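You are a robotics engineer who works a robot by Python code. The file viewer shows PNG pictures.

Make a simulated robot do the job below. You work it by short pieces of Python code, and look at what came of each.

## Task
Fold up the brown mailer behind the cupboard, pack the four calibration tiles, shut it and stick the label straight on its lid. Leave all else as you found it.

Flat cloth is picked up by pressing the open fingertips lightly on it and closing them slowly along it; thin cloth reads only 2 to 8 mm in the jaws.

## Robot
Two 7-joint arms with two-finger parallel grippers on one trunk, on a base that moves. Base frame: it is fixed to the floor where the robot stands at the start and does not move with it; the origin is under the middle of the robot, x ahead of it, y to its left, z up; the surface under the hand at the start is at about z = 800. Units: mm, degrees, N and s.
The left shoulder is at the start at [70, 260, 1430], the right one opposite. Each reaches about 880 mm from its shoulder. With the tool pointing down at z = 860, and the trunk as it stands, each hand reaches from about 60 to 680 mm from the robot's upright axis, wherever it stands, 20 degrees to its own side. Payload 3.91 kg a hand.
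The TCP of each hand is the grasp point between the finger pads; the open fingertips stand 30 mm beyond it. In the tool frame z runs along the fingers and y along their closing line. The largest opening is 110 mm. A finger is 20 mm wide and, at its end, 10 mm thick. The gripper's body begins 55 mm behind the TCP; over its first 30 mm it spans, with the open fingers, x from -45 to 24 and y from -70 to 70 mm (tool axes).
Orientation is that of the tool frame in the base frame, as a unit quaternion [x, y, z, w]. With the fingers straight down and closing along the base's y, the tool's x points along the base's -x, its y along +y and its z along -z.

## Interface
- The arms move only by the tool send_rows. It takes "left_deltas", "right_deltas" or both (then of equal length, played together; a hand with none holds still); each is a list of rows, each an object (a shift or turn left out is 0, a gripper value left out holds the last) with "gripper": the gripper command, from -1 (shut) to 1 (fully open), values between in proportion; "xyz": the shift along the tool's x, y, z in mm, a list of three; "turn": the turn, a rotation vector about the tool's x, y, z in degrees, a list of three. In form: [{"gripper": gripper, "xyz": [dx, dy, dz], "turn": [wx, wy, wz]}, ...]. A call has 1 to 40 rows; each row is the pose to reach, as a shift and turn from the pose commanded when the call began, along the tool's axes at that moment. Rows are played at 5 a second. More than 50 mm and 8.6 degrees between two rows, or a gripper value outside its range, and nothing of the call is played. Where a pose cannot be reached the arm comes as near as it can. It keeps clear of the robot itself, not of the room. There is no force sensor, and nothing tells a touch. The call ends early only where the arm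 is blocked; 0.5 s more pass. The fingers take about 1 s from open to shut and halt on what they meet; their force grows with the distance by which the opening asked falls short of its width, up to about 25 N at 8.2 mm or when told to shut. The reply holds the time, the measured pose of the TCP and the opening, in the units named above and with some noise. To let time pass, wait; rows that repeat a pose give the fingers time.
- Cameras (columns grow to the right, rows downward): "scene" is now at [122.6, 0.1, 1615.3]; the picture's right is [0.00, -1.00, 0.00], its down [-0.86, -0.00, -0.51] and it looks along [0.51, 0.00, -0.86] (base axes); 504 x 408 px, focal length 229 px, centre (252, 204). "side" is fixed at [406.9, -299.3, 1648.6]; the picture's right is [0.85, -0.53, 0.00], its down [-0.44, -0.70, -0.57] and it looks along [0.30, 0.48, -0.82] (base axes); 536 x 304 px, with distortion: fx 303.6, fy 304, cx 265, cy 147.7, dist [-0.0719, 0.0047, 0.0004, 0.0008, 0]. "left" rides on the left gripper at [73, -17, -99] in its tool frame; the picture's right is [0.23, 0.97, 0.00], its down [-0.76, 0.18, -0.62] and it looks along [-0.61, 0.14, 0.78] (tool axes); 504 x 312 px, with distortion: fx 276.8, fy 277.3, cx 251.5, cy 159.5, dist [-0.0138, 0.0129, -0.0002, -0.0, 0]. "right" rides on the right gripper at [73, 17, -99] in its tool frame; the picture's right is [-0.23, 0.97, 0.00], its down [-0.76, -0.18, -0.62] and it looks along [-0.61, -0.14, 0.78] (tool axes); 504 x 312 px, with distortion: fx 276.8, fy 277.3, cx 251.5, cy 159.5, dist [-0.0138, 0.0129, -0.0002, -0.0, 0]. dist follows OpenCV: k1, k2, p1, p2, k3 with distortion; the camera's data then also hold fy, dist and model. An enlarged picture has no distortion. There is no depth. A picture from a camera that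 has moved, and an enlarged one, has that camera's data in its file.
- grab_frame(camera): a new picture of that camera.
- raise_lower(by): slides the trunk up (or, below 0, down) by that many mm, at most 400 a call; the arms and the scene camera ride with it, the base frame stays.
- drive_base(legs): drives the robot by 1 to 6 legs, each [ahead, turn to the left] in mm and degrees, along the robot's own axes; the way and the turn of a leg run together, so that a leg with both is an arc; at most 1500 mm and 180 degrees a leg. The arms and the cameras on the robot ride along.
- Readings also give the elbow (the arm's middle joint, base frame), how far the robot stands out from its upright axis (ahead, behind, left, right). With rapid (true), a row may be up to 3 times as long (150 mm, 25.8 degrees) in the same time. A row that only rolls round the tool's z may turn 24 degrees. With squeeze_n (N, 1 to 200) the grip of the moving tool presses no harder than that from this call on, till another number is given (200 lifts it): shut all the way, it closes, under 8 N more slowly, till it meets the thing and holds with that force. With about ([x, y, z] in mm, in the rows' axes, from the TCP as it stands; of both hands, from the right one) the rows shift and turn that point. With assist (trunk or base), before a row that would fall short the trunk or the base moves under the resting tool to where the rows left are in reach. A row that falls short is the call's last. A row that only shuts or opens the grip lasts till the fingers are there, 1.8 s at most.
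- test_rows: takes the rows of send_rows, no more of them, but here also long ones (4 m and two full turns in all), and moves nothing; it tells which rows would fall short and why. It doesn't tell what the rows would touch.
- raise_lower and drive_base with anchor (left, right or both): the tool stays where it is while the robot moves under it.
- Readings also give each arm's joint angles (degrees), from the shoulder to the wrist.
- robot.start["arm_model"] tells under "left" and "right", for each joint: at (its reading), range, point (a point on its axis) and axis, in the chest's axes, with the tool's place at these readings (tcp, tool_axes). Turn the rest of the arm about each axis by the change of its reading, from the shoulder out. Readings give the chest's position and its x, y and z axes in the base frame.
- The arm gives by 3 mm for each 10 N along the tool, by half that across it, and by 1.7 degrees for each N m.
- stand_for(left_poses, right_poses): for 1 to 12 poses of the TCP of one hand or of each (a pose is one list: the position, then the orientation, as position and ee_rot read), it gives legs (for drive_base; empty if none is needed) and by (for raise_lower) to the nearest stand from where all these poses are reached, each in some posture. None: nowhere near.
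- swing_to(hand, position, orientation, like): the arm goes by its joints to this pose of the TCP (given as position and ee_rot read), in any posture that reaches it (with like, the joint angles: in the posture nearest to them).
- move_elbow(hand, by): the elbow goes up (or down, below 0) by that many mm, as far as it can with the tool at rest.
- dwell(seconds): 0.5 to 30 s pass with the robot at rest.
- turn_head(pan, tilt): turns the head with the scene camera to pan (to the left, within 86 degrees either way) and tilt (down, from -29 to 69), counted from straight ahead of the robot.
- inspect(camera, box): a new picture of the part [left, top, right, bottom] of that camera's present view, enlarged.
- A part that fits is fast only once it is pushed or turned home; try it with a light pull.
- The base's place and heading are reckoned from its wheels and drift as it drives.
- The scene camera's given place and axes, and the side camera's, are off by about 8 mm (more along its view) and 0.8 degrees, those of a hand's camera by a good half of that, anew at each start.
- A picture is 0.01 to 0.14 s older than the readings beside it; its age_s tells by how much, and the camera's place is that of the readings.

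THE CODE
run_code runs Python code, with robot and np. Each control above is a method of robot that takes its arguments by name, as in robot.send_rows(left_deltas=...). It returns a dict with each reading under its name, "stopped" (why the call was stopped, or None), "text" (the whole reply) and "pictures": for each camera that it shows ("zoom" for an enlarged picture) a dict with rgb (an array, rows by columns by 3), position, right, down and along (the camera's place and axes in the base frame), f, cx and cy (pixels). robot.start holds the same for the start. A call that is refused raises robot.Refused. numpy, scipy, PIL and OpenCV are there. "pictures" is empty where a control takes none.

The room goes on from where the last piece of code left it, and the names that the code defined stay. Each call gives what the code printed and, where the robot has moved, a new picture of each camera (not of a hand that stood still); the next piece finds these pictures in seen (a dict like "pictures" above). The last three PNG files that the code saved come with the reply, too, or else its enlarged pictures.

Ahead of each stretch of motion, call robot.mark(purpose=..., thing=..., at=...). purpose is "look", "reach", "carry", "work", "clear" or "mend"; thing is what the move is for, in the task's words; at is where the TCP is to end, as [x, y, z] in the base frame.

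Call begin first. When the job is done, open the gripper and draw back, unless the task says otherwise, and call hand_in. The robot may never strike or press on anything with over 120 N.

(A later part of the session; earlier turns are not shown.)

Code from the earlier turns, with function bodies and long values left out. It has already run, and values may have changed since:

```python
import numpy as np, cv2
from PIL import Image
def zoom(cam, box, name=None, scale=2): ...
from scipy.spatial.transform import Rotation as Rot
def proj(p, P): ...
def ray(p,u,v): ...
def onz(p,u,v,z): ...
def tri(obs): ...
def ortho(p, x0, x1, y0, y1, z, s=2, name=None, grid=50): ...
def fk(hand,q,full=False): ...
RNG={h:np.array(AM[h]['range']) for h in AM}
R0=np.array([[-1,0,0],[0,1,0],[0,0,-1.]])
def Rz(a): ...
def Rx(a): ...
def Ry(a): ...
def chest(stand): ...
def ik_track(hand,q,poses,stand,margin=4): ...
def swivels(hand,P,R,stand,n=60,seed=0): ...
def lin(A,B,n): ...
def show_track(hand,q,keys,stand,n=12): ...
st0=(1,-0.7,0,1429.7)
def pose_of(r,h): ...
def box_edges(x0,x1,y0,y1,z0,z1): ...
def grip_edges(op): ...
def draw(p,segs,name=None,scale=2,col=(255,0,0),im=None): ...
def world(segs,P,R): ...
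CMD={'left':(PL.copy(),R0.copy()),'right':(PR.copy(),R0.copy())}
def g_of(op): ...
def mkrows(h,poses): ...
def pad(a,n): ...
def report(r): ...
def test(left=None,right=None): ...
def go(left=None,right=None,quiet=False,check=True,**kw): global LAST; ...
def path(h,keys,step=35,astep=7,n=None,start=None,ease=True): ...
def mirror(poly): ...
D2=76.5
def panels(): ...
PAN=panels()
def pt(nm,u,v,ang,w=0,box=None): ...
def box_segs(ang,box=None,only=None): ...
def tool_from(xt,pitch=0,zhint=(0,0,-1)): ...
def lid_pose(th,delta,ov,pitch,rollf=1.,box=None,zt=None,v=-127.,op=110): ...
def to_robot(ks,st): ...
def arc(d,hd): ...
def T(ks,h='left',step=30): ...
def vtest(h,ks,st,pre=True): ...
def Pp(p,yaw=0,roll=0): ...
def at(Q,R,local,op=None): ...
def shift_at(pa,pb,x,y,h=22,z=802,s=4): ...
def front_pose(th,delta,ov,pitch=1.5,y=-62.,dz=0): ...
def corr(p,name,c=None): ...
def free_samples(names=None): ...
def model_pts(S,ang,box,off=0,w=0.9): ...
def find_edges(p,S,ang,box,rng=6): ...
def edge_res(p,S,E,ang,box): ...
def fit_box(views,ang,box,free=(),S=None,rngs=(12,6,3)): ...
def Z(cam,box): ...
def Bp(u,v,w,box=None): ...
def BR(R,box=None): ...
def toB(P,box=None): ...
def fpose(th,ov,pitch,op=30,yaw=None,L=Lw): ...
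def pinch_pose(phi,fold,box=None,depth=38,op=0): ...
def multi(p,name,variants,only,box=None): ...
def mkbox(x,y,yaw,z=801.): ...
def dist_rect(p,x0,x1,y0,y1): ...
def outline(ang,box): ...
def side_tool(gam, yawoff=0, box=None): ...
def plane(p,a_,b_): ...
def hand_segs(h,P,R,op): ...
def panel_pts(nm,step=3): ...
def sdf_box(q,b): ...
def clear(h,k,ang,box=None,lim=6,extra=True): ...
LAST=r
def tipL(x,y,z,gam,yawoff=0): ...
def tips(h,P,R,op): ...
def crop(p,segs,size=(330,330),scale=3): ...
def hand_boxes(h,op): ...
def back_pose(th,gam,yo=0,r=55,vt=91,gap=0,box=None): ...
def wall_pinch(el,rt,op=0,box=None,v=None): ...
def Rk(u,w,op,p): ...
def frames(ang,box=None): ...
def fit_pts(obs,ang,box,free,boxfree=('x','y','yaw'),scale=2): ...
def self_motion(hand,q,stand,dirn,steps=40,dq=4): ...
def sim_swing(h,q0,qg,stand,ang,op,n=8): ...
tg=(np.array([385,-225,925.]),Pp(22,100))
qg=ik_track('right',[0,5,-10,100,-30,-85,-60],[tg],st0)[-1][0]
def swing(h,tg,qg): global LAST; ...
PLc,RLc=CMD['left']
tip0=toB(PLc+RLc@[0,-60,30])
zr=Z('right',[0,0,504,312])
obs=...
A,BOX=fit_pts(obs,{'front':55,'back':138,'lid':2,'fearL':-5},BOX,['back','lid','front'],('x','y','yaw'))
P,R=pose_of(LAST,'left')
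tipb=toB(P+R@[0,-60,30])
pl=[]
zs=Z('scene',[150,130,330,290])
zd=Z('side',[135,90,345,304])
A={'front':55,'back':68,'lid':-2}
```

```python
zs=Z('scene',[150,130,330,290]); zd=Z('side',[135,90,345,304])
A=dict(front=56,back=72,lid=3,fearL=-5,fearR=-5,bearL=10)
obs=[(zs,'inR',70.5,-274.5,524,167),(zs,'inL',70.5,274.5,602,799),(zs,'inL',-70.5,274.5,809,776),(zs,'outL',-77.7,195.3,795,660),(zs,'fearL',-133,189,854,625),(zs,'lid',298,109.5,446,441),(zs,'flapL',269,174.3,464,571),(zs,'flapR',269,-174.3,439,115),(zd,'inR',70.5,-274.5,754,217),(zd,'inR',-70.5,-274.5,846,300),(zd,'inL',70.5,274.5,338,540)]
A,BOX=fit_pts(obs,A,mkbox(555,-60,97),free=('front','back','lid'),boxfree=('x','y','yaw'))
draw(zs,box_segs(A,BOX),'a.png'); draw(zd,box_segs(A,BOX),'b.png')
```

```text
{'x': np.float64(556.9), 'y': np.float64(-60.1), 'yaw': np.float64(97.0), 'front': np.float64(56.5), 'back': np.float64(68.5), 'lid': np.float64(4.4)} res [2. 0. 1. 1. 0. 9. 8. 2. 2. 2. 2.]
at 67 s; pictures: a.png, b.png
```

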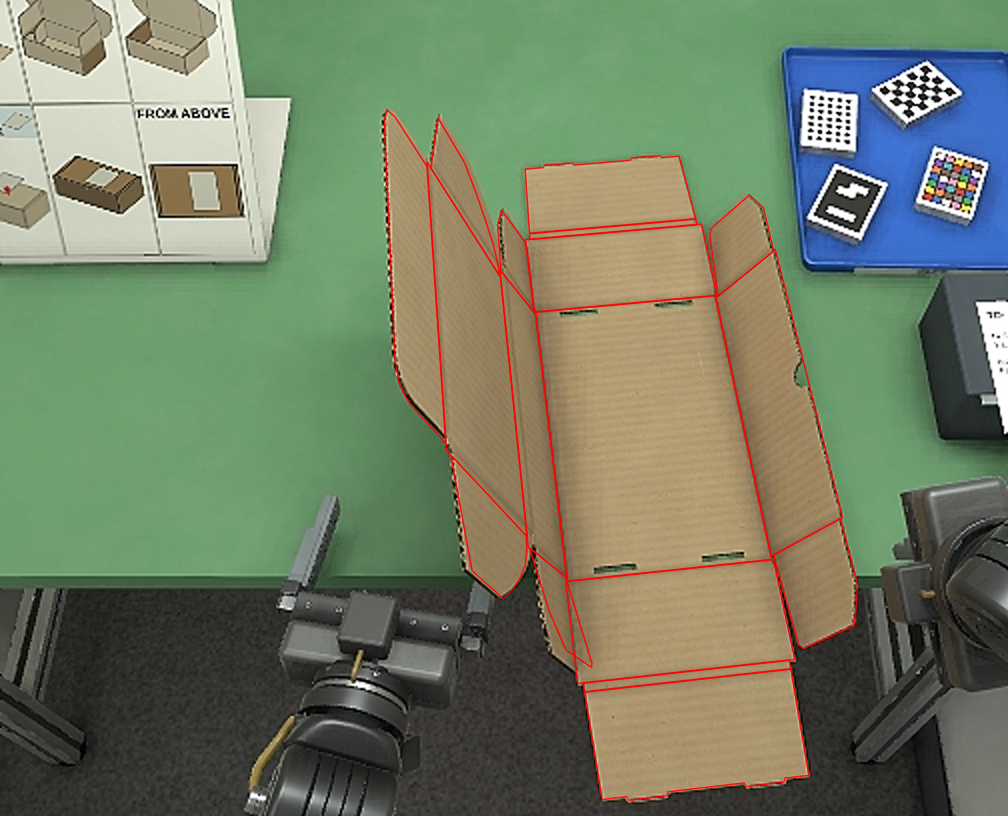

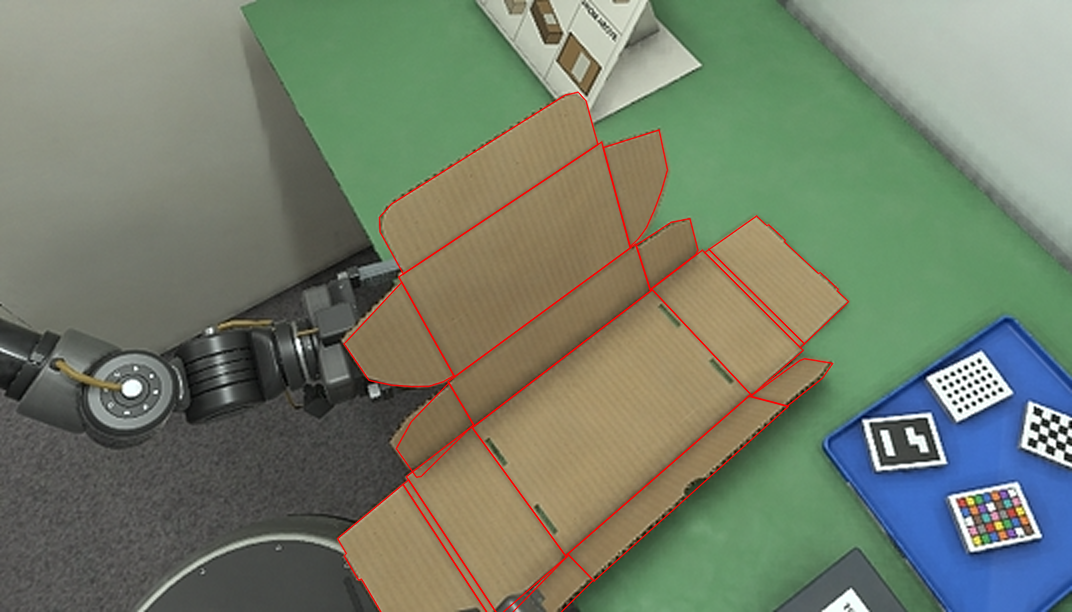

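```python
print(RNG['right'].T); print(RNG['left'].T)
A['bearL']=3
qR=np.array(LAST['right_joint angles']); qL=np.array(LAST['left_joint angles'])
def wp(el,rt,v,op=0,box=None,tilt=0,flip=False):
    # pinch on the front wall; tilt>0: wrist toward +v
    e=np.radians(el); R=Ry(-(90-el))@Rx(-tilt)@Rz(-90 if flip else 90)@R0
    tip=Bp(-D2-rt*np.cos(e),v,rt*np.sin(e),box)
    return at(tip,BR(R,box),[0,0,30],op)
B0=dict(BOX)
def boxpath(t,b0=B0,b1=mkbox(462,65,0)):
    s=1-(1-t)**2
    return dict(c=b0['c']*(1-s)+b1['c']*s,yaw=b0['yaw']*(1-t)+b1['yaw']*t)
for flip in (False,True):
  for v in (-20,-50):
    print('flip',flip,'v',v)
    keys=[wp(62,100,v,30,flip=flip),wp(62,36,v,30,flip=flip),wp(90,36,v,flip=flip),wp(125,36,v,flip=flip),wp(80,36,v,flip=flip)]+[wp(75,36,v,box=boxpath(t),flip=flip) for t in (.25,.5,.75,1)]+[wp(90,36,v,box=boxpath(1),flip=flip)]
    q=qR; prev=CMD['right']+(26,)
    for k in keys:
        ps=path('right',[k],start=prev); o=ik_track('right',q,[p[:2] for p in ps],st0); q=o[-1][0]; prev=k
        print('  ',k[0].round(0),q.round(0),'elb',o[-1][1].round(0),'miny',round(min(x[1][1] for x in o)),'err',round(max(x[2] for x in o),1))
```

```text
[[ -66.  -23. -147.    2.  -84. -115. -172.]
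 [ 170.  147.  147.  144.   84.  115.  172.]]
[[ -66.  -23. -147.    2.  -84. -115. -172.]
 [ 170.  147.  147.  144.   84.  115.  172.]]
flip False v -20
   [ 593. -194.  916.] [  40.   -2.   33.   39.  -61.  -87. -149.] elb [ 334. -267. 1157.] miny -284 err 7.0
   [ 590. -164.  859.] [  40.   -1.   20.   27.  -43.  -71. -161.] elb [ 337. -268. 1159.] miny -269 err 0.1
   [ 586. -134.  867.] [  34.   -4.  -14.   47.  -29.  -80. -145.] elb [ 309. -230. 1136.] miny -257 err 0.1
   [581. -96. 855.] [  45.  -16.  -54.   17.   -0.  -79. -142.] elb [ 335. -130. 1190.] miny -227 err 11.7
   [ 587. -145.  866.] [  32.   -6.    2.   49.  -24.  -81. -162.] elb [ 298. -223. 1128.] miny -223 err 4.1
   [ 507. -101.  865.] [  13.  -13.    2.   76.  -17.  -85. -146.] elb [ 186. -180. 1077.] miny -216 err 0.1
   [439. -50. 865.] [   2.   -9.  -20.   89.    3.  -81. -122.] elb [ 113. -191. 1059.] miny -191 err 0.0
   [391.   1. 865.] [  4.  -3. -48.  90.  31. -79. -97.] elb [ 115. -216. 1055.] miny -216 err 0.1
   [368.  45. 865.] [ 11.  -7. -67.  80.  55. -82. -77.] elb [ 151. -185. 1067.] miny -215 err 0.0
   [386.  45. 867.] [ 12. -13. -51.  73.  46. -92. -83.] elb [ 167. -149. 1080.] miny -175 err 0.0
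flip False v -50
   [ 623. -190.  916.] [  48.    3.   21.   22.  -51.  -74. -153.] elb [ 369. -293. 1197.] miny -293 err 0.1
   [ 620. -161.  859.] [  46.    1.   15.   16.  -37.  -63. -164.] elb [ 365. -274. 1190.] miny -288 err 10.4
   [ 616. -130.  867.] [  43.   -5.  -16.   32.  -25.  -73. -149.] elb [ 348. -220. 1173.] miny -263 err 3.3
   [611. -92. 855.] [  47.  -17.  -53.   13.   -0.  -73. -143.] elb [ 344. -124. 1204.] miny -212 err 27.9
   [ 617. -141.  866.] [  40.   -6.    1.   35.  -17.  -75. -168.] elb [ 336. -221. 1161.] miny -221 err 20.7
   [ 535. -110.  865.] [  18.  -12.    4.   70.  -11.  -83. -152.] elb [ 214. -181. 1087.] miny -216 err 0.1
   [461. -69. 865.] [   4.  -11.  -14.   86.    7.  -81. -131.] elb [ 127. -182. 1063.] miny -182 err 0.0
   [403. -27. 865.] [   2.   -4.  -41.   91.   34.  -79. -107.] elb [ 106. -212. 1055.] miny -212 err 0.1
   [368.  15. 865.] [  9.  -5. -65.  84.  63. -81. -88.] elb [ 140. -197. 1062.] miny -213 err 0.1
   [386.  15. 867.] [ 12. -11. -52.  76.  55. -94. -92.] elb [ 166. -166. 1075.] miny -189 err 0.0
flip True v -20
   [ 593. -194.  916.] [ 35. -11.  29.  56.   3. -97. -27.] elb [ 309. -202. 1141.] miny -290 err 0.0
   [ 590. -164.  859.] [ 37. -11.  31.  42.   3. -83. -27.] elb [ 317. -206. 1146.] miny -206 err 0.0
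   [ 586. -134.  867.] [ 32. -10. -11.  49.  20. -82. -12.] elb [ 292. -187. 1130.] miny -197 err 0.1
   [581. -96. 855.] [ 46. -18. -54.  14.  -0. -77.  38.] elb [ 337. -123. 1197.] miny -185 err 11.0
   [ 587. -145.  866.] [ 32.  -6.   3.  49. -24. -81.  18.] elb [ 298. -223. 1128.] miny -223 err 3.5
   [ 507. -101.  865.] [ 13. -13.   2.  76. -16. -85.  33.] elb [ 186. -179. 1077.] miny -215 err 0.1
   [439. -50. 865.] [  2.  -9. -20.  89.   4. -81.  57.] elb [ 113. -190. 1059.] miny -190 err 0.0
   [391.   1. 865.] [  4.  -3. -48.  90.  31. -79.  82.] elb [ 115. -215. 1055.] miny -215 err 0.1
   [368.  45. 865.] [ 11.  -7. -67.  80.  56. -82. 102.] elb [ 150. -184. 1067.] miny -214 err 0.0
   [386.  45. 867.] [ 12. -14. -51.  73.  47. -92.  96.] elb [ 167. -148. 1080.] miny -174 err 0.0
flip True v -50
   [ 623. -190.  916.] [ 42.  -9.  30.  44.   3. -91. -26.] elb [ 341. -217. 1166.] miny -290 err 0.0
   [ 620. -161.  859.] [ 48.  -5.  32.  17.   2. -71. -25.] elb [ 369. -243. 1195.] miny -243 err 0.0
   [ 616. -130.  867.] [ 41. -13.  -5.  32.  23. -73. -17.] elb [ 334. -173. 1171.] miny -218 err 0.0
   [611. -92. 855.] [ 48. -18. -52.  11.  -0. -73.  37.] elb [ 345. -120. 1208.] miny -167 err 27.8
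   [ 617. -141.  866.] [ 40.  -5.   1.  34. -20. -74.  16.] elb [ 339. -225. 1163.] miny -225 err 20.6
   [ 535. -110.  865.] [ 18. -12.   4.  70. -16. -83.  33.] elb [ 216. -186. 1087.] miny -220 err 0.1
   [461. -69. 865.] [  4. -10. -14.  87.   2. -81.  54.] elb [ 128. -187. 1062.] miny -187 err 0.0
   [403. -27. 865.] [  2.  -3. -42.  91.  29. -79.  79.] elb [ 109. -221. 1054.] miny -221 err 0.1
   [368.  15. 865.] [ 10.  -3. -66.  85.  56. -83. 100.] elb [ 147. -211. 1061.] miny -223 err 0.1
   [386.  15. 867.] [ 11. -10. -51.  78.  48. -94.  94.] elb [ 163. -173. 1072.] miny -200 err 0.0
at 67 s; pictures: none, as the robot has not moved
```

```python
VF=2
A['front']=56.5
kR=[wp(64,108,VF+35,28),wp(58,88,VF,28),wp(57,38,VF,28)]
pR=path('right',kR)
PL,RL=CMD['left']
kL=[(PL-RL[:,2]*45+[0,25,0],RL,110),(np.array([385,230,885.]),Pp(60,0),110),(np.array([400,335,905.]),Pp(28,0),110)]
pL=path('left',kL,n=len(pR))
print(len(pR),len(pL)); print(test(left=pL,right=pR))
for k in pR: 
    c=clear('right',k,A,lim=8)
    if c: print('R',k[0].round(0),c)
for k in pL: 
    c=clear('left',k,A,lim=8)
    if c: print('L',k[0].round(0),c)
o=ik_track('right',qR,[p[:2] for p in pR],st0); print([ (int(x[1][1]),int(x[0][6]),round(x[2])) for x in o])
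o=ik_track('left',qL,[p[:2] for p in pL],st0); print(o[-1][0].round(0),o[-1][1].round(0))
for e in (115,120,125,128):
    print(e,clear('right',wp(e,38,VF),dict(A,front=e),lim=25))
print(np.round(RL,2))
```

```text
19 19
right hand would fall short: row 4, 5, 6, 7, 8, 9, 10, 11, 12, 13, 14, 15, 16, 17, 18, 19 (row 4: the arm would meet the robot's body; short by 6.0 mm and 7.0 degrees; another posture of the arm reaches the last pose; with assist the robot looks for a place from which the rows are in reach)
[(-285, -62, 0), (-241, -72, 0), (-191, -82, 0), (-183, -78, 5), (-163, -88, 9), (-153, -97, 14), (-153, -102, 20), (-154, -109, 25), (-155, -115, 30), (-157, -123, 32), (-159, -132, 31), (-161, -140, 23), (-162, -147, 11), (-167, -150, 0), (-190, -151, 0), (-235, -151, 0), (-261, -156, 0), (-266, -159, 0), (-266, -163, 0)]
[ -7.  40. -20. 112. -34. -58.  71.] [  61.  493. 1131.]
115 ['tipp/front -1', 'fingp/front -1', 'tipm/front -1', 'fingm/front -1']
120 ['tipp/front -1', 'fingp/front -1', 'tipm/front -1', 'fingm/front -1']
125 ['tipm/base 24', 'tipp/front -1', 'fingp/front -1', 'tipm/front -1', 'fingm/front -1', 'j6/lid 13', 'j6/tuck 10']
128 ['tipm/base 23', 'tipp/front -1', 'fingp/front -1', 'tipm/front -1', 'fingm/front -1', 'j6/lid -3', 'j6/tuck -3', 'tipm/table 25']
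[[-0.15  0.15  0.98]
 [ 0.02  0.99 -0.15]
 [-0.99  0.   -0.16]]
at 67 s; pictures: scene, side
```

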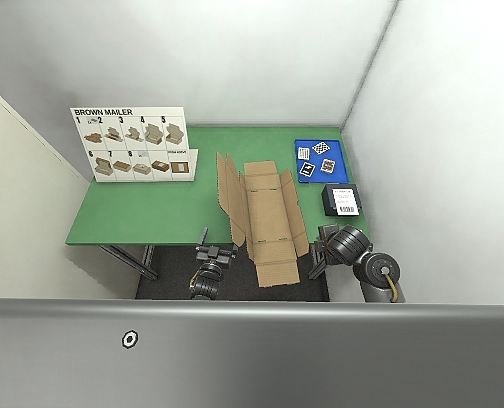

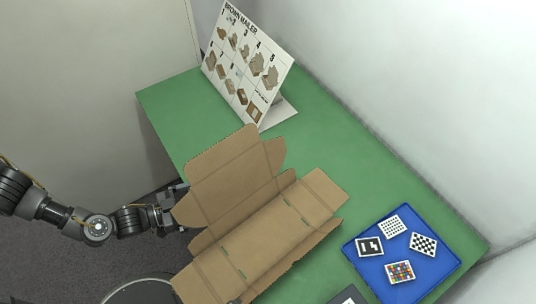

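```python
def show(h,ps,q=None,every=2,st=None):
    q=np.array(LAST[h+'_joint angles']) if q is None else q
    o=ik_track(h,q,[p[:2] for p in ps],st or st0)
    for i,(p,x) in enumerate(zip(ps,o)):
        if i%every==every-1 or i==len(ps)-1: print('  ',i+1,p[0].round(0),x[0].round(0),'elb',x[1].round(0),'err',round(x[2]))
    return o[-1][0]
def chk(h,ps,ang,lim=8,skip=(),box=None):
    for i,k in enumerate(ps):
        a=ang[i] if isinstance(ang,list) else ang; b=box[i] if isinstance(box,list) else box
        c=[x for x in clear(h,k,a,box=b,lim=lim) if not any(s in x for s in skip)]
        if c: print(h[0],i+1,k[0].round(0),c)
for tl in (0,10):
  kR=[(np.array([490,-208,935.]),Ry(-20)@Rx(15)@Rz(140)@R0,28),wp(60,95,VF+8,28,tilt=tl+4),wp(57,38,VF,28,tilt=tl)]
  pR=path('right',kR)
  print(len(pR),test(right=pR)); show('right',pR); chk('right',pR,A)
```

```text
17 right hand would fall short: row 5, 6, 7, 8, 9, 10, 11, 12, 13, 14, 15, 16, 17 (row 5: the arm would meet the robot's body; short by 15.0 mm and 6.0 degrees; another posture of the arm reaches the last pose; with assist the robot looks for a place from which the rows are in reach)
   2 [ 410. -221.  930.] [ -8.  -1.   6. 115. -44. -83. -70.] elb [  49. -256. 1051.] err 0
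   4 [ 439. -216.  933.] [ -2. -11.  19. 110. -55. -84. -86.] elb [  90. -197. 1056.] err 0
   6 [ 469. -211.  935.] [   7.  -18.   32.  103.  -65.  -87. -101.] elb [ 142. -162. 1070.] err 0
   8 [ 497. -207.  935.] [  15.  -19.   41.   95.  -72.  -90. -113.] elb [ 191. -157. 1085.] err 3
   10 [ 523. -205.  931.] [  25.  -19.   50.   83.  -73.  -95. -130.] elb [ 241. -160. 1106.] err 4
   12 [ 545. -204.  924.] [  31.  -15.   54.   69.  -75.  -98. -139.] elb [ 277. -187. 1120.] err 0
   14 [ 560. -200.  912.] [  34.   -8.   47.   55.  -72.  -94. -146.] elb [ 299. -230. 1128.] err 0
   16 [ 567. -185.  881.] [  35.   -3.   35.   40.  -59.  -83. -154.] elb [ 309. -262. 1135.] err 0
   17 [ 569. -173.  858.] [  37.   -1.   30.   31.  -49.  -76. -161.] elb [ 320. -271. 1144.] err 0
17 right hand would fall short: row 5, 6, 7, 8, 9, 10, 11, 12, 13, 14, 15, 16, 17 (row 5: the arm would meet the robot's body; short by 15.0 mm and 6.0 degrees; another posture of the arm reaches the last pose; with assist the robot looks for a place from which the rows are in reach)
   2 [ 409. -221.  930.] [ -8.  -1.   5. 115. -43. -83. -70.] elb [  48. -257. 1051.] err 0
   4 [ 437. -216.  933.] [ -2. -11.  19. 111. -54. -84. -85.] elb [  86. -200. 1055.] err 0
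   6 [ 466. -212.  935.] [   6.  -17.   31.  104.  -64.  -87. -100.] elb [ 136. -164. 1069.] err 0
   8 [ 493. -208.  935.] [  16.  -19.   42.   95.  -80.  -90. -105.] elb [ 193. -158. 1086.] err 0
   10 [ 519. -205.  932.] [  22.  -19.   50.   86.  -80.  -91. -122.] elb [ 229. -161. 1099.] err 0
   12 [ 541. -204.  923.] [  26.  -15.   50.   75.  -80.  -90. -133.] elb [ 254. -188. 1106.] err 0
   14 [ 555. -201.  911.] [  28.   -9.   45.   64.  -78.  -84. -141.] elb [ 270. -225. 1108.] err 0
   16 [ 562. -185.  879.] [  28.   -5.   35.   53.  -65.  -76. -149.] elb [ 273. -248. 1109.] err 0
   17 [ 564. -173.  858.] [  29.   -3.   31.   46.  -58.  -71. -154.] elb [ 278. -256. 1112.] err 0
at 67 s; pictures: scene, side
```

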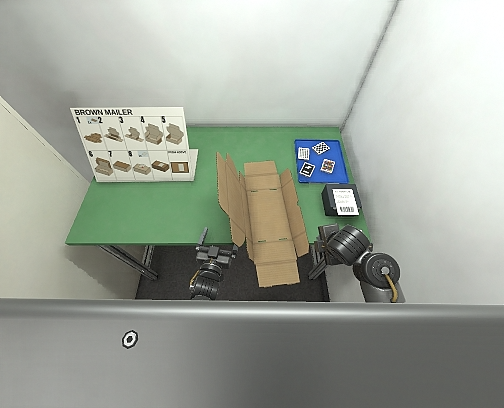

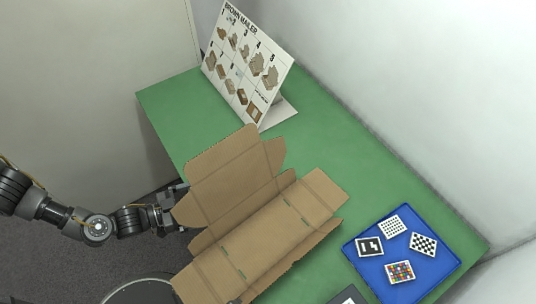

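```python
for tl in (0,8):
  kR=[(np.array([500,-205,930.]),Ry(-18)@Rx(0)@Rz(150)@R0,28),wp(66,92,VF+6,34,tilt=tl+4),wp(57,38,VF,28,tilt=tl)]
  pR=path('right',kR)
  print(len(pR),test(right=pR)); show('right',pR); chk('right',pR,A)
```

```text
18 every row is in reach
   2 [ 409. -222.  927.] [ -7.   5.  -2. 114. -40. -85. -64.] elb [  55. -292. 1052.] err 0
   4 [ 436. -217.  929.] [ -2.   2.   0. 110. -45. -86. -73.] elb [  88. -276. 1051.] err 0
   6 [ 465. -212.  930.] [  3.   1.   1. 105. -51. -87. -82.] elb [ 123. -270. 1054.] err 0
   8 [ 492. -207.  930.] [  9.   2.  -0.  98. -56. -88. -89.] elb [ 159. -272. 1061.] err 0
   10 [ 516. -202.  929.] [  14.   -4.   12.   91.  -66.  -88. -103.] elb [ 192. -239. 1071.] err 0
   12 [ 538. -197.  926.] [  22.   -9.   26.   78.  -76.  -90. -115.] elb [ 239. -216. 1092.] err 0
   14 [ 554. -192.  919.] [  29.   -8.   33.   64.  -79.  -90. -126.] elb [ 278. -227. 1113.] err 0
   16 [ 564. -184.  907.] [  34.   -3.   31.   49.  -75.  -85. -135.] elb [ 305. -255. 1131.] err 0
   18 [ 569. -173.  858.] [  39.    2.   24.   26.  -54.  -70. -155.] elb [ 329. -286. 1153.] err 0
r 17 [ 567. -179.  883.] ['tipp/front 5']
18 every row is in reach
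   2 [ 408. -222.  927.] [ -7.   5.  -3. 115. -40. -85. -64.] elb [  55. -293. 1052.] err 0
   4 [ 435. -218.  929.] [ -2.   2.   0. 110. -45. -86. -73.] elb [  86. -277. 1051.] err 0
   6 [ 462. -213.  930.] [  3.   1.   1. 105. -50. -87. -81.] elb [ 120. -270. 1053.] err 0
   8 [ 489. -208.  930.] [  8.   2.   0.  99. -55. -88. -89.] elb [ 155. -271. 1060.] err 0
   10 [ 512. -202.  930.] [ 13.  -1.   7.  93. -63. -86. -99.] elb [ 183. -255. 1067.] err 0
   12 [ 534. -197.  926.] [  18.   -5.   18.   83.  -74.  -83. -109.] elb [ 218. -239. 1081.] err 0
   14 [ 551. -192.  919.] [  24.   -4.   24.   71.  -79.  -79. -119.] elb [ 251. -245. 1096.] err 0
   16 [ 560. -184.  905.] [  28.   -2.   25.   59.  -77.  -75. -129.] elb [ 275. -260. 1110.] err 0
   18 [ 565. -173.  858.] [  32.    2.   21.   39.  -62.  -63. -145.] elb [ 294. -283. 1124.] err 0
r 17 [ 563. -179.  882.] ['tipp/front 6']
at 67 s; pictures: scene, side
```

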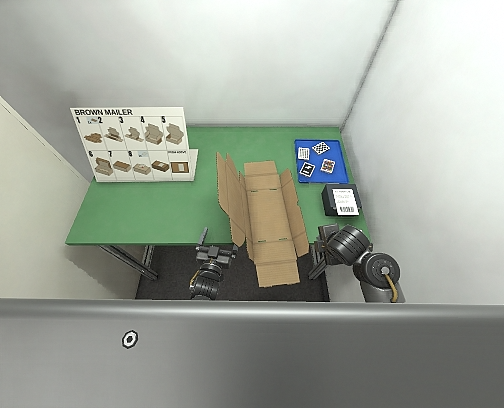

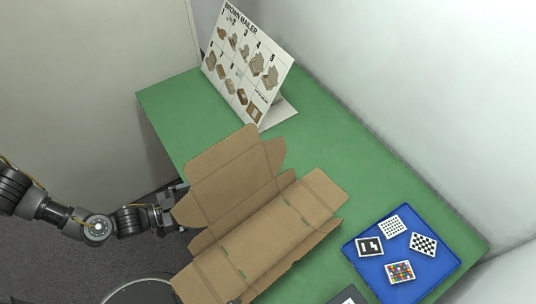

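```python
B1=mkbox(462,20,0)
def bpath(t): return boxpath(t,B0,B1)
for tl,v in ((0,2),(0,10),(4,6)):
  kR=[(np.array([500,-205,930.]),Ry(-18)@Rx(0)@Rz(150)@R0,28),wp(66,92,v+6,34,tilt=tl+4),wp(57,38,v,28,tilt=tl)]
  ch=kR+[wp(e,38,v,tilt=tl) for e in (75,90,105,115,125,110,95,80)]+[wp(75,38,v,box=bpath(t),tilt=tl) for t in (.125,.25,.5,.75,1)]+[wp(90,38,v,box=B1,tilt=tl)]
  print(tl,v,test(right=ch))
  ps=path('right',ch); show('right',ps,every=6)
```

```text
0 2 every row is in reach
   6 [ 451. -215.  929.] [  1.   2.   1. 107. -48. -87. -78.] elb [ 106. -272. 1052.] err 0
   12 [ 515. -202.  929.] [  14.   -4.   11.   91.  -65.  -88. -102.] elb [ 190. -241. 1070.] err 0
   18 [ 564. -185.  908.] [  34.   -3.   31.   50.  -76.  -85. -134.] elb [ 304. -254. 1130.] err 0
   24 [ 565. -140.  869.] [  31.   -2.   -9.   53.  -42.  -82. -137.] elb [ 292. -241. 1122.] err 0
   30 [560. -99. 857.] [  43.  -12.  -53.   25.  -17.  -83. -127.] elb [ 335. -155. 1178.] err 0
   36 [ 566. -147.  868.] [  31.   -2.   -1.   52.  -46.  -80. -139.] elb [ 292. -244. 1122.] err 0
   42 [453. -94. 867.] [   6.   -9.   -2.   87.  -38.  -83. -112.] elb [ 138. -200. 1061.] err 0
   48 [384. -26. 867.] [  3.   3. -43.  95.  -0. -81. -73.] elb [ 112. -261. 1052.] err 0
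   54 [369.  22. 867.] [ 11.   0. -62.  88.  21. -87. -49.] elb [ 158. -233. 1061.] err 0
   57 [385.  22. 869.] [ 10.  -8. -45.  81.  15. -94. -59.] elb [ 155. -184. 1068.] err 0
0 10 right hand would fall short: row 17 (row 17: the arm would meet the robot's body; short by 3.0 mm and 2.0 degrees; another posture of the arm reaches the last pose; with assist the robot looks for a place from which the rows are in reach)
   6 [ 453. -215.  929.] [  1.   2.   1. 107. -48. -87. -78.] elb [ 108. -272. 1052.] err 0
   12 [ 513. -202.  929.] [  14.   -4.   11.   91.  -65.  -88. -102.] elb [ 189. -240. 1070.] err 0
   18 [ 556. -186.  908.] [  33.   -6.   36.   53.  -76.  -90. -136.] elb [ 297. -241. 1126.] err 0
   24 [ 557. -141.  869.] [  29.   -3.   -8.   56.  -42.  -84. -137.] elb [ 282. -240. 1115.] err 0
   30 [ 552. -100.  857.] [  42.  -11.  -53.   31.  -19.  -86. -125.] elb [ 328. -167. 1167.] err 0
   36 [ 558. -148.  868.] [  29.   -3.    0.   55.  -46.  -82. -140.] elb [ 282. -241. 1115.] err 0
   42 [446. -90. 867.] [   4.   -9.   -3.   88.  -36.  -84. -113.] elb [ 130. -198. 1060.] err 0
   48 [380. -19. 867.] [  3.   3. -45.  95.   2. -81. -73.] elb [ 114. -259. 1053.] err 0
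   54 [369.  30. 867.] [ 12.  -1. -63.  87.  23. -87. -50.] elb [ 160. -226. 1062.] err 0
   57 [386.  30. 869.] [ 10.  -9. -46.  80.  17. -94. -60.] elb [ 158. -178. 1070.] err 0
4 6 right hand would fall short: row 17 (row 17: the arm would meet the robot's body; short by 4.0 mm and 3.0 degrees; another posture of the arm reaches the last pose; with assist the robot looks for a place from which the rows are in reach)
   6 [ 452. -215.  929.] [  1.   2.   1. 107. -48. -87. -78.] elb [ 107. -272. 1052.] err 0
   12 [ 513. -202.  929.] [  13.   -3.    9.   92.  -65.  -87. -101.] elb [ 187. -247. 1069.] err 0
   18 [ 559. -184.  901.] [  31.   -4.   32.   55.  -74.  -82. -137.] elb [ 286. -248. 1117.] err 0
   24 [ 558. -139.  869.] [  27.   -1.  -12.   60.  -40.  -81. -136.] elb [ 270. -246. 1107.] err 0
   30 [ 554. -100.  858.] [  39.   -7.  -55.   39.  -18.  -87. -124.] elb [ 320. -188. 1153.] err 0
   36 [ 560. -148.  868.] [  27.   -2.   -1.   59.  -45.  -79. -140.] elb [ 268. -244. 1106.] err 0
   42 [447. -90. 867.] [   3.   -5.  -11.   90.  -27.  -80. -112.] elb [ 122. -221. 1056.] err 0
   48 [381. -21. 867.] [  7.   6. -55.  94.  12. -83. -73.] elb [ 137. -272. 1056.] err 0
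   54 [369.  28. 867.] [ 15.  -2. -69.  84.  30. -90. -51.] elb [ 177. -221. 1067.] err 0
   57 [386.  28. 869.] [ 13.  -9. -52.  78.  24. -96. -62.] elb [ 173. -179. 1074.] err 0
at 67 s; pictures: scene, side
```

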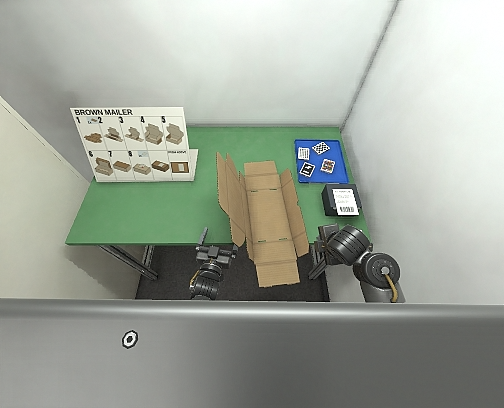

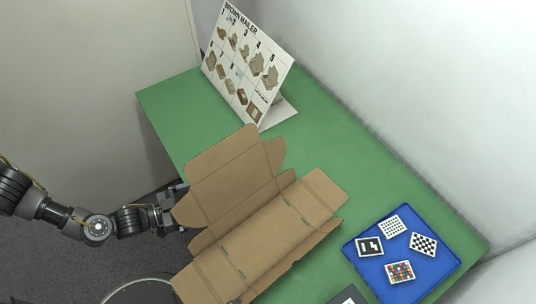

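```python
VF=0
kR=[(np.array([500,-205,930.]),Ry(-18)@Rz(150)@R0,28),wp(65,96,VF+6,36,tilt=4),wp(58,70,VF,32),wp(57,38,VF,28)]
pR=path('right',kR)
kL=[(PL-RL[:,2]*40+[0,25,0],RL,110),(np.array([388,225,880.]),Pp(62,0,-12),70),(np.array([425,320,895.]),Rz(10)@Pp(25,0,-35),0)]
pL=path('left',kL,n=len(pR))
print(len(pR),len(pL)); chk('right',pR,A); chk('left',pL,A); show('left',pL,every=5)
robot.mark(purpose='reach',thing='front wall of the mailer',at=pR[-1][0].round(0).tolist())
r=go(left=pL,right=pR)
```

```text
19 19
   5 [390. 172. 859.] [-14.  17. -44.  85.  35.   6.  19.] elb [   1.  350. 1068.] err 0
   10 [390. 248. 885.] [-15.  36. -39. 104.  16. -20.  38.] elb [  11.  464. 1116.] err 0
   15 [407. 299. 893.] [ -6.  49. -35. 104. -14. -19.  73.] elb [  69.  534. 1168.] err 0
   19 [425. 320. 895.] [  4.  52. -36.  96. -32. -10.  87.] elb [ 111.  546. 1184.] err 0
left at [425.2 320.7 894.8] off cmd [ 0.2  0.7 -0.2] rot off [-0.4 -0.4 -0. ] open 0.0 q [  4.  52. -36.  96. -31.  -9.  87.] elbow [ 111.  547. 1184.]
right at [ 570.5 -170.2  857.9] off cmd [-0.2  2.5 -0.1] rot off [0.2 0.3 0.1] open 28.4 q [  39.    1.   27.   27.  -50.  -72. -160.] elbow [ 327. -281. 1155.]
t 71.5 stopped None chest [-0.9, 1.9, 1430.6]
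at 71 s; pictures: scene, right, left, side
```

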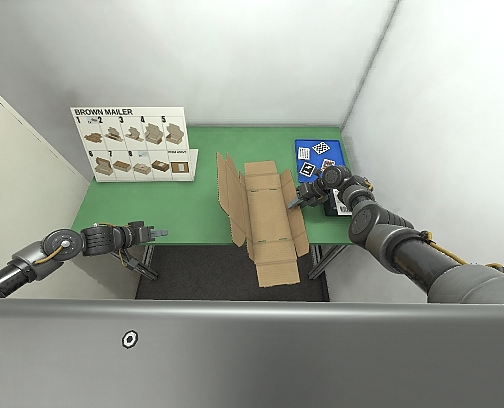

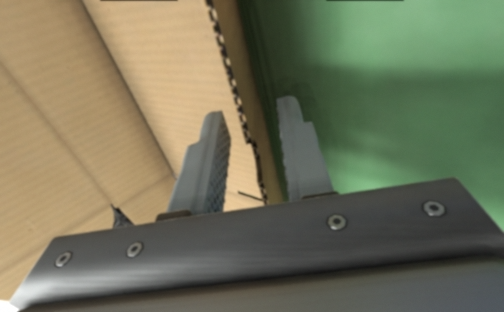

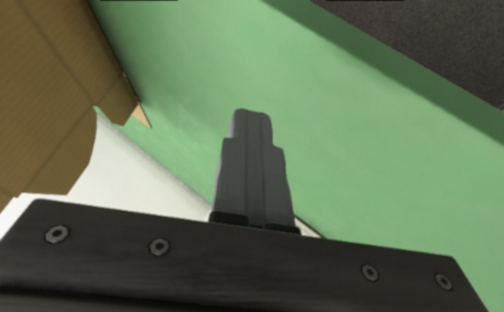

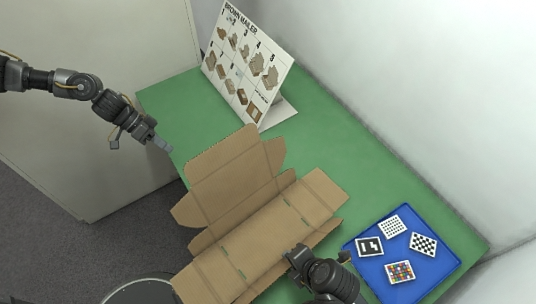

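```python
robot.mark(purpose='work',thing='front wall of the mailer',at=wp(124,38,VF)[0].round(0).tolist())
rows=[wp(57,38,VF,0)]+[wp(e,38,VF,0) for e in (61,68,76,84,92,100,108,115,121,124)]
r=go(right=rows)
zs=Z('scene',[150,110,350,290]); zd=Z('side',[135,90,345,304])
A['front']=124
draw(zs,box_segs(A,BOX),'a.png'); draw(zd,box_segs(A,BOX),'b.png')
```

```text
left at [425.2 320.5 894.8] off cmd [ 0.2  0.5 -0.2] rot off [-0.4 -0.5 -0. ] open 0.0 q [  4.  52. -36.  96. -31.  -9.  87.] elbow [ 111.  547. 1184.]
right at [562.2 -98.8 857.7] off cmd [ 0.6 -0.6  0.3] rot off [0.2 0.2 0.1] open 2.6 q [  45.  -15.  -55.   18.  -13.  -80. -130.] elbow [ 337. -135. 1190.]
t 74.6 stopped None chest [-0.8, 1.8, 1430.6]
at 75 s; pictures: scene, right, side, a.png, b.png
```

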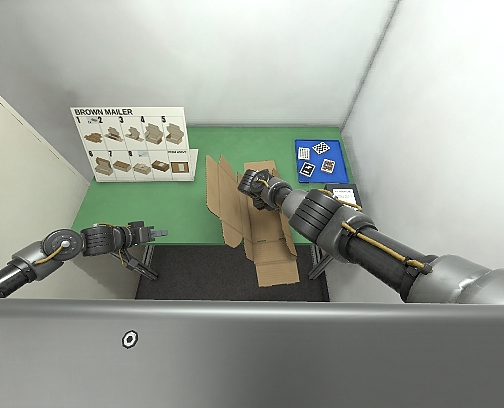

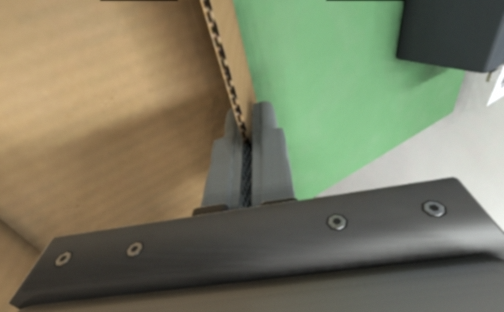

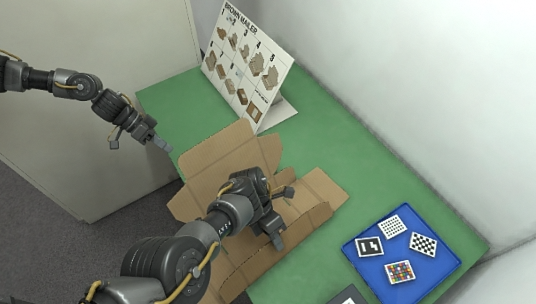

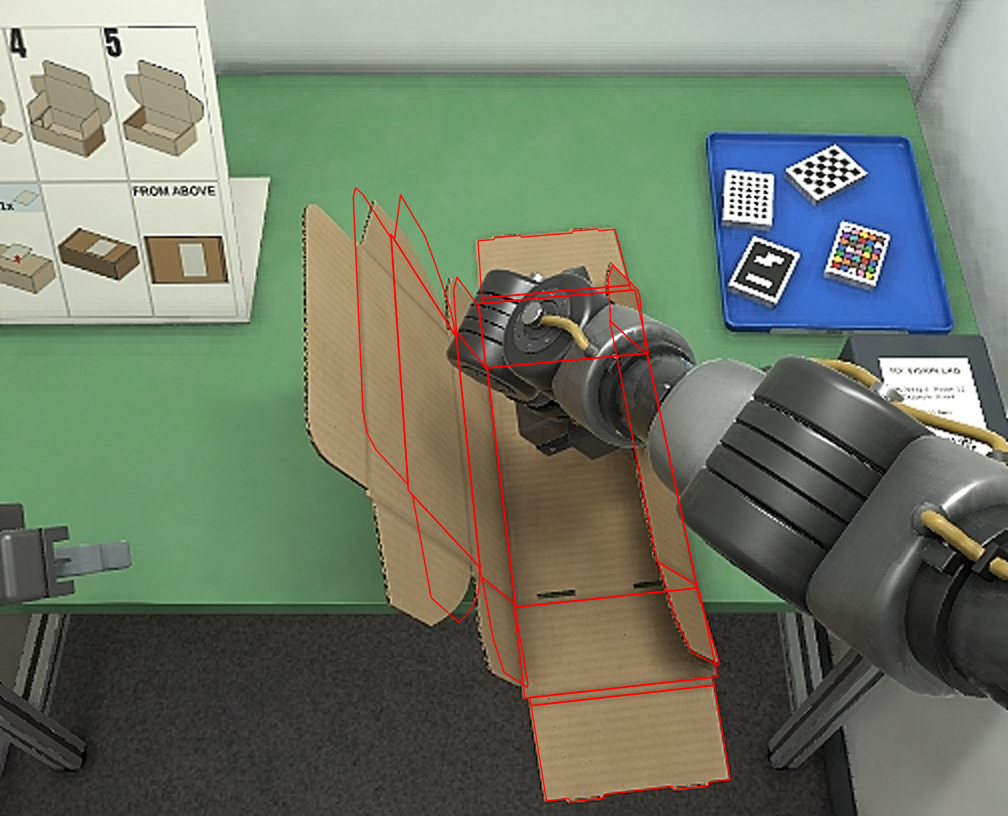

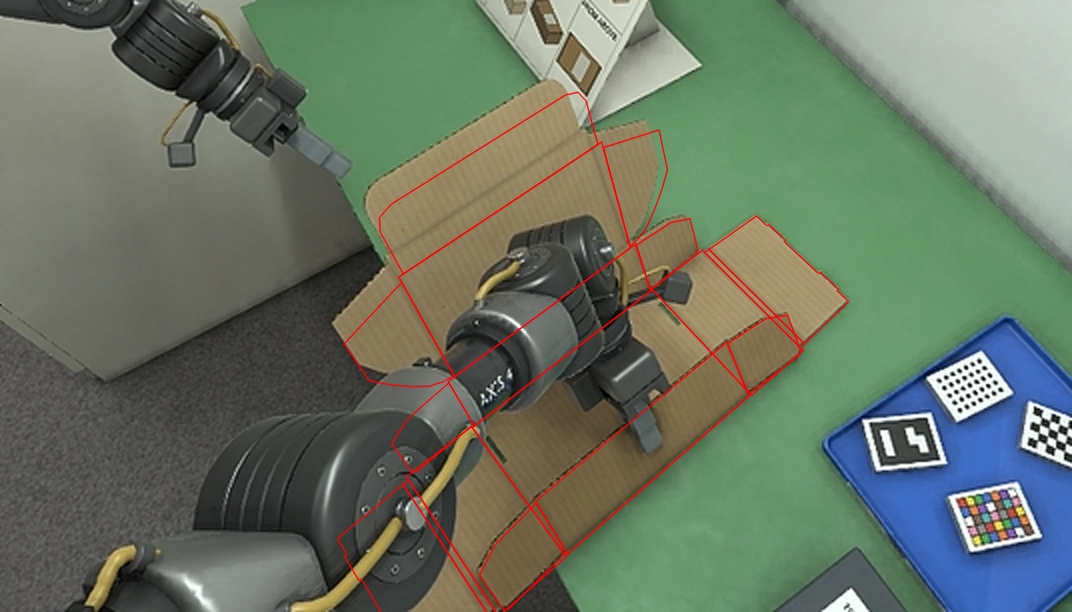

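```python
B1=mkbox(470,15,10)
def bp(t):
    s=1-(1-t)**2.2
    return dict(c=B0['c']*(1-s)+B1['c']*s,yaw=B0['yaw']*(1-t)+B1['yaw']*t)
OBS={'disp':(548,668,-402,-286,800,885),'tray':(708,975,-425,-196,800,815),'card':(716,910,262,700,800,1090)}
def boxclear(ang,box):
    F=frames(ang,box); V=np.vstack([panel_pts(nm)@F[nm][0].T+F[nm][1] for nm in PAN])
    return {k:round(float(sdf_box(V,b).min())) for k,b in OBS.items()}
A['front']=76
ts=[0.02,0.06,0.13,0.21,0.30,0.39,0.48,0.57,0.66,0.75,0.84,0.92,0.975,1]
for t in ts[2::2]+[1]: print(t,boxclear(A,bp(t)),clear('left',CMD['left']+(0,),A,box=bp(t),lim=40,extra=False))
rows=[wp(e,38,VF,0) for e in (120,113,105,97,89,82)]+[wp(max(76,79-60*t),38,VF,0,box=bp(t)) for t in ts]
robot.mark(purpose='carry',thing='mailer',at=rows[-1][0].round(0).tolist())
r=go(right=rows)
BOX=dict(B1)
zs=Z('scene',[140,120,340,300]); zd=Z('side',[105,110,315,304])
draw(zs,box_segs(A,BOX),'a.png'); draw(zd,box_segs(A,BOX),'b.png')
```

```text
0.13 {'disp': 138, 'tray': 54, 'card': 160} []
0.3 {'disp': 114, 'tray': 20, 'card': 166} []
0.48 {'disp': 69, 'tray': 12, 'card': 178} []
0.66 {'disp': 38, 'tray': 27, 'card': 178} []
0.84 {'disp': 28, 'tray': 61, 'card': 160} []
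0.975 {'disp': 36, 'tray': 111, 'card': 155} []
1 {'disp': 33, 'tray': 121, 'card': 149} []
left at [425.1 320.3 895. ] off cmd [0.1 0.3 0. ] rot off [-0.2 -0.3  0.1] open 0.0 q [  4.  52. -36.  96. -31.  -9.  87.] elbow [ 111.  547. 1184.]
right at [378.4  -1.4 869.5] off cmd [-0.1 -0.3  2.5] rot off [ 0.  -0.3  0.1] open 2.6 q [  9.   4. -56.  92.   6. -84. -51.] elbow [ 150. -259. 1058.]
t 78.9 stopped None chest [-0.8, 1.4, 1430.8]
at 79 s; pictures: scene, right, side, a.png, b.png
```

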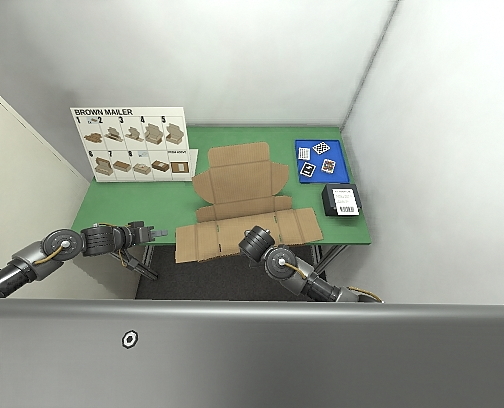

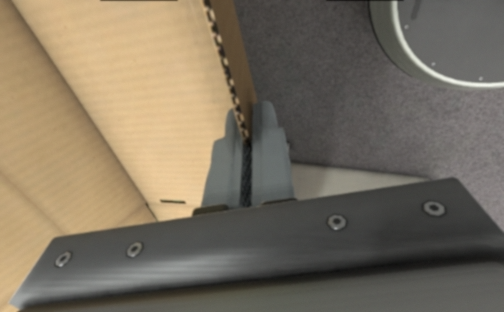

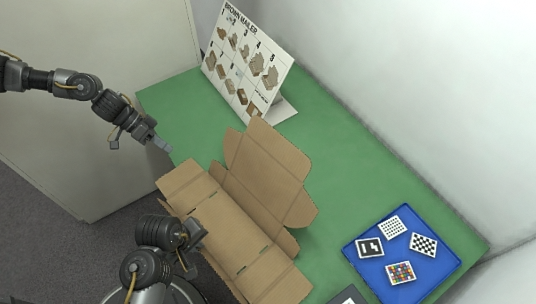

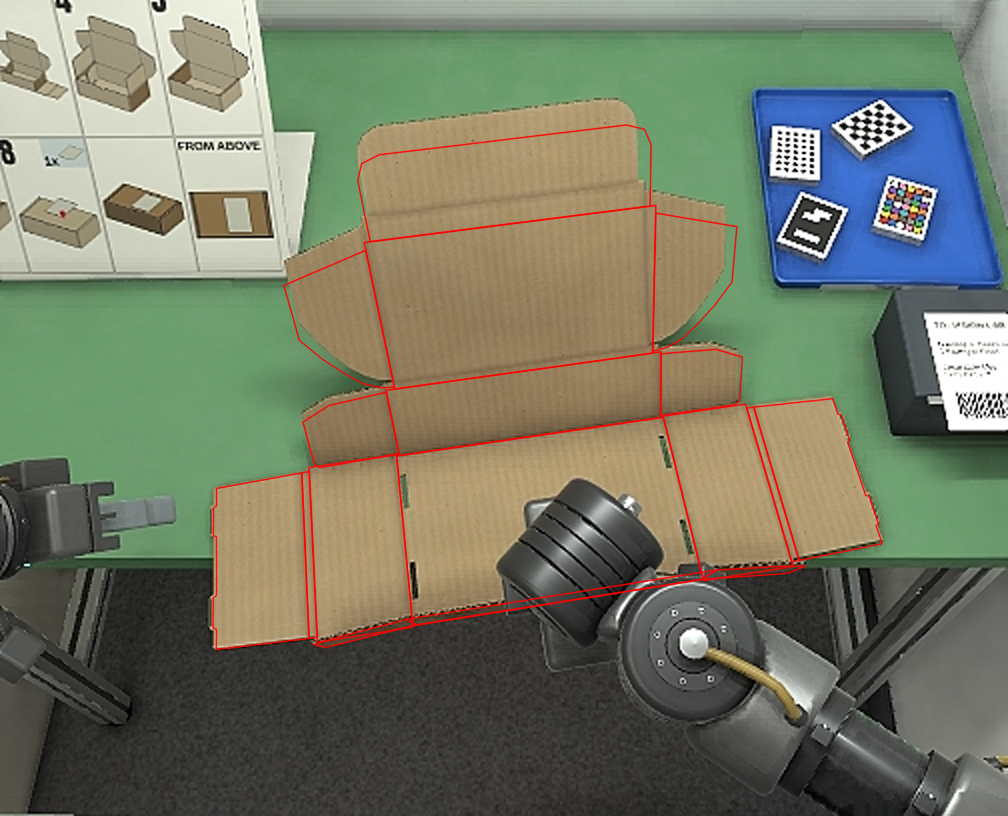

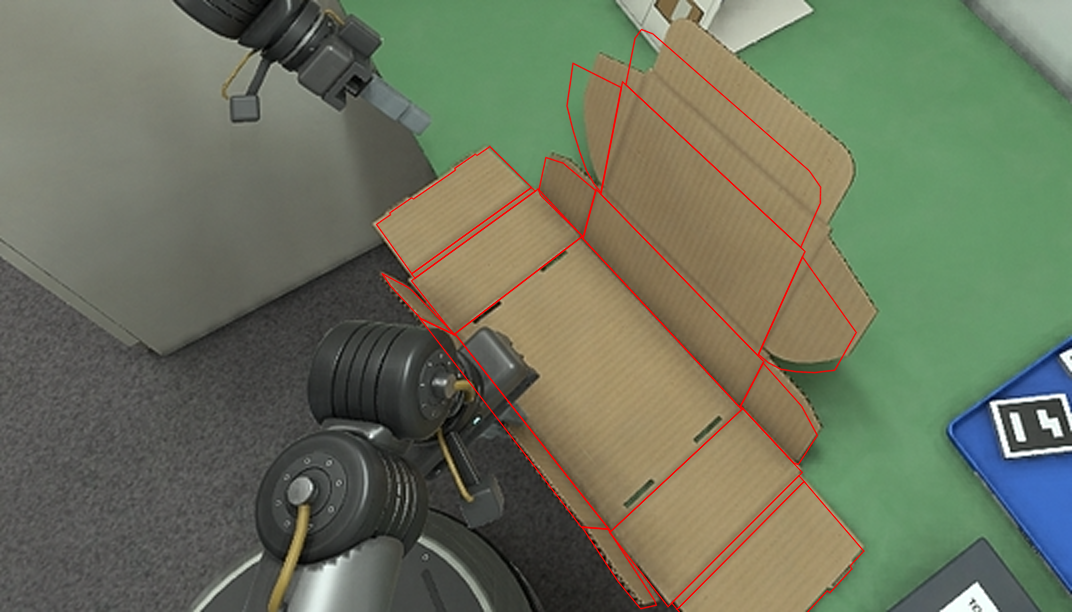

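```python
z1=Z('scene',[165,170,245,255]); z2=Z('side',[160,120,250,215])
for p,n in ((z1,'a.png'),(z2,'b.png')):
    im=None
    for bk,col in ((62,(255,0,0)),(66,(0,255,255))):
        im=draw(p,box_segs(dict(A,back=bk,lid=0,bearL=0),BOX,only=('back','bearL','lid','flapL','outL','inL','rimL','fearL','front')),col=col,im=im)
    Image.fromarray(im).save(n)
```

```text
at 79 s; pictures: a.png, b.png
```

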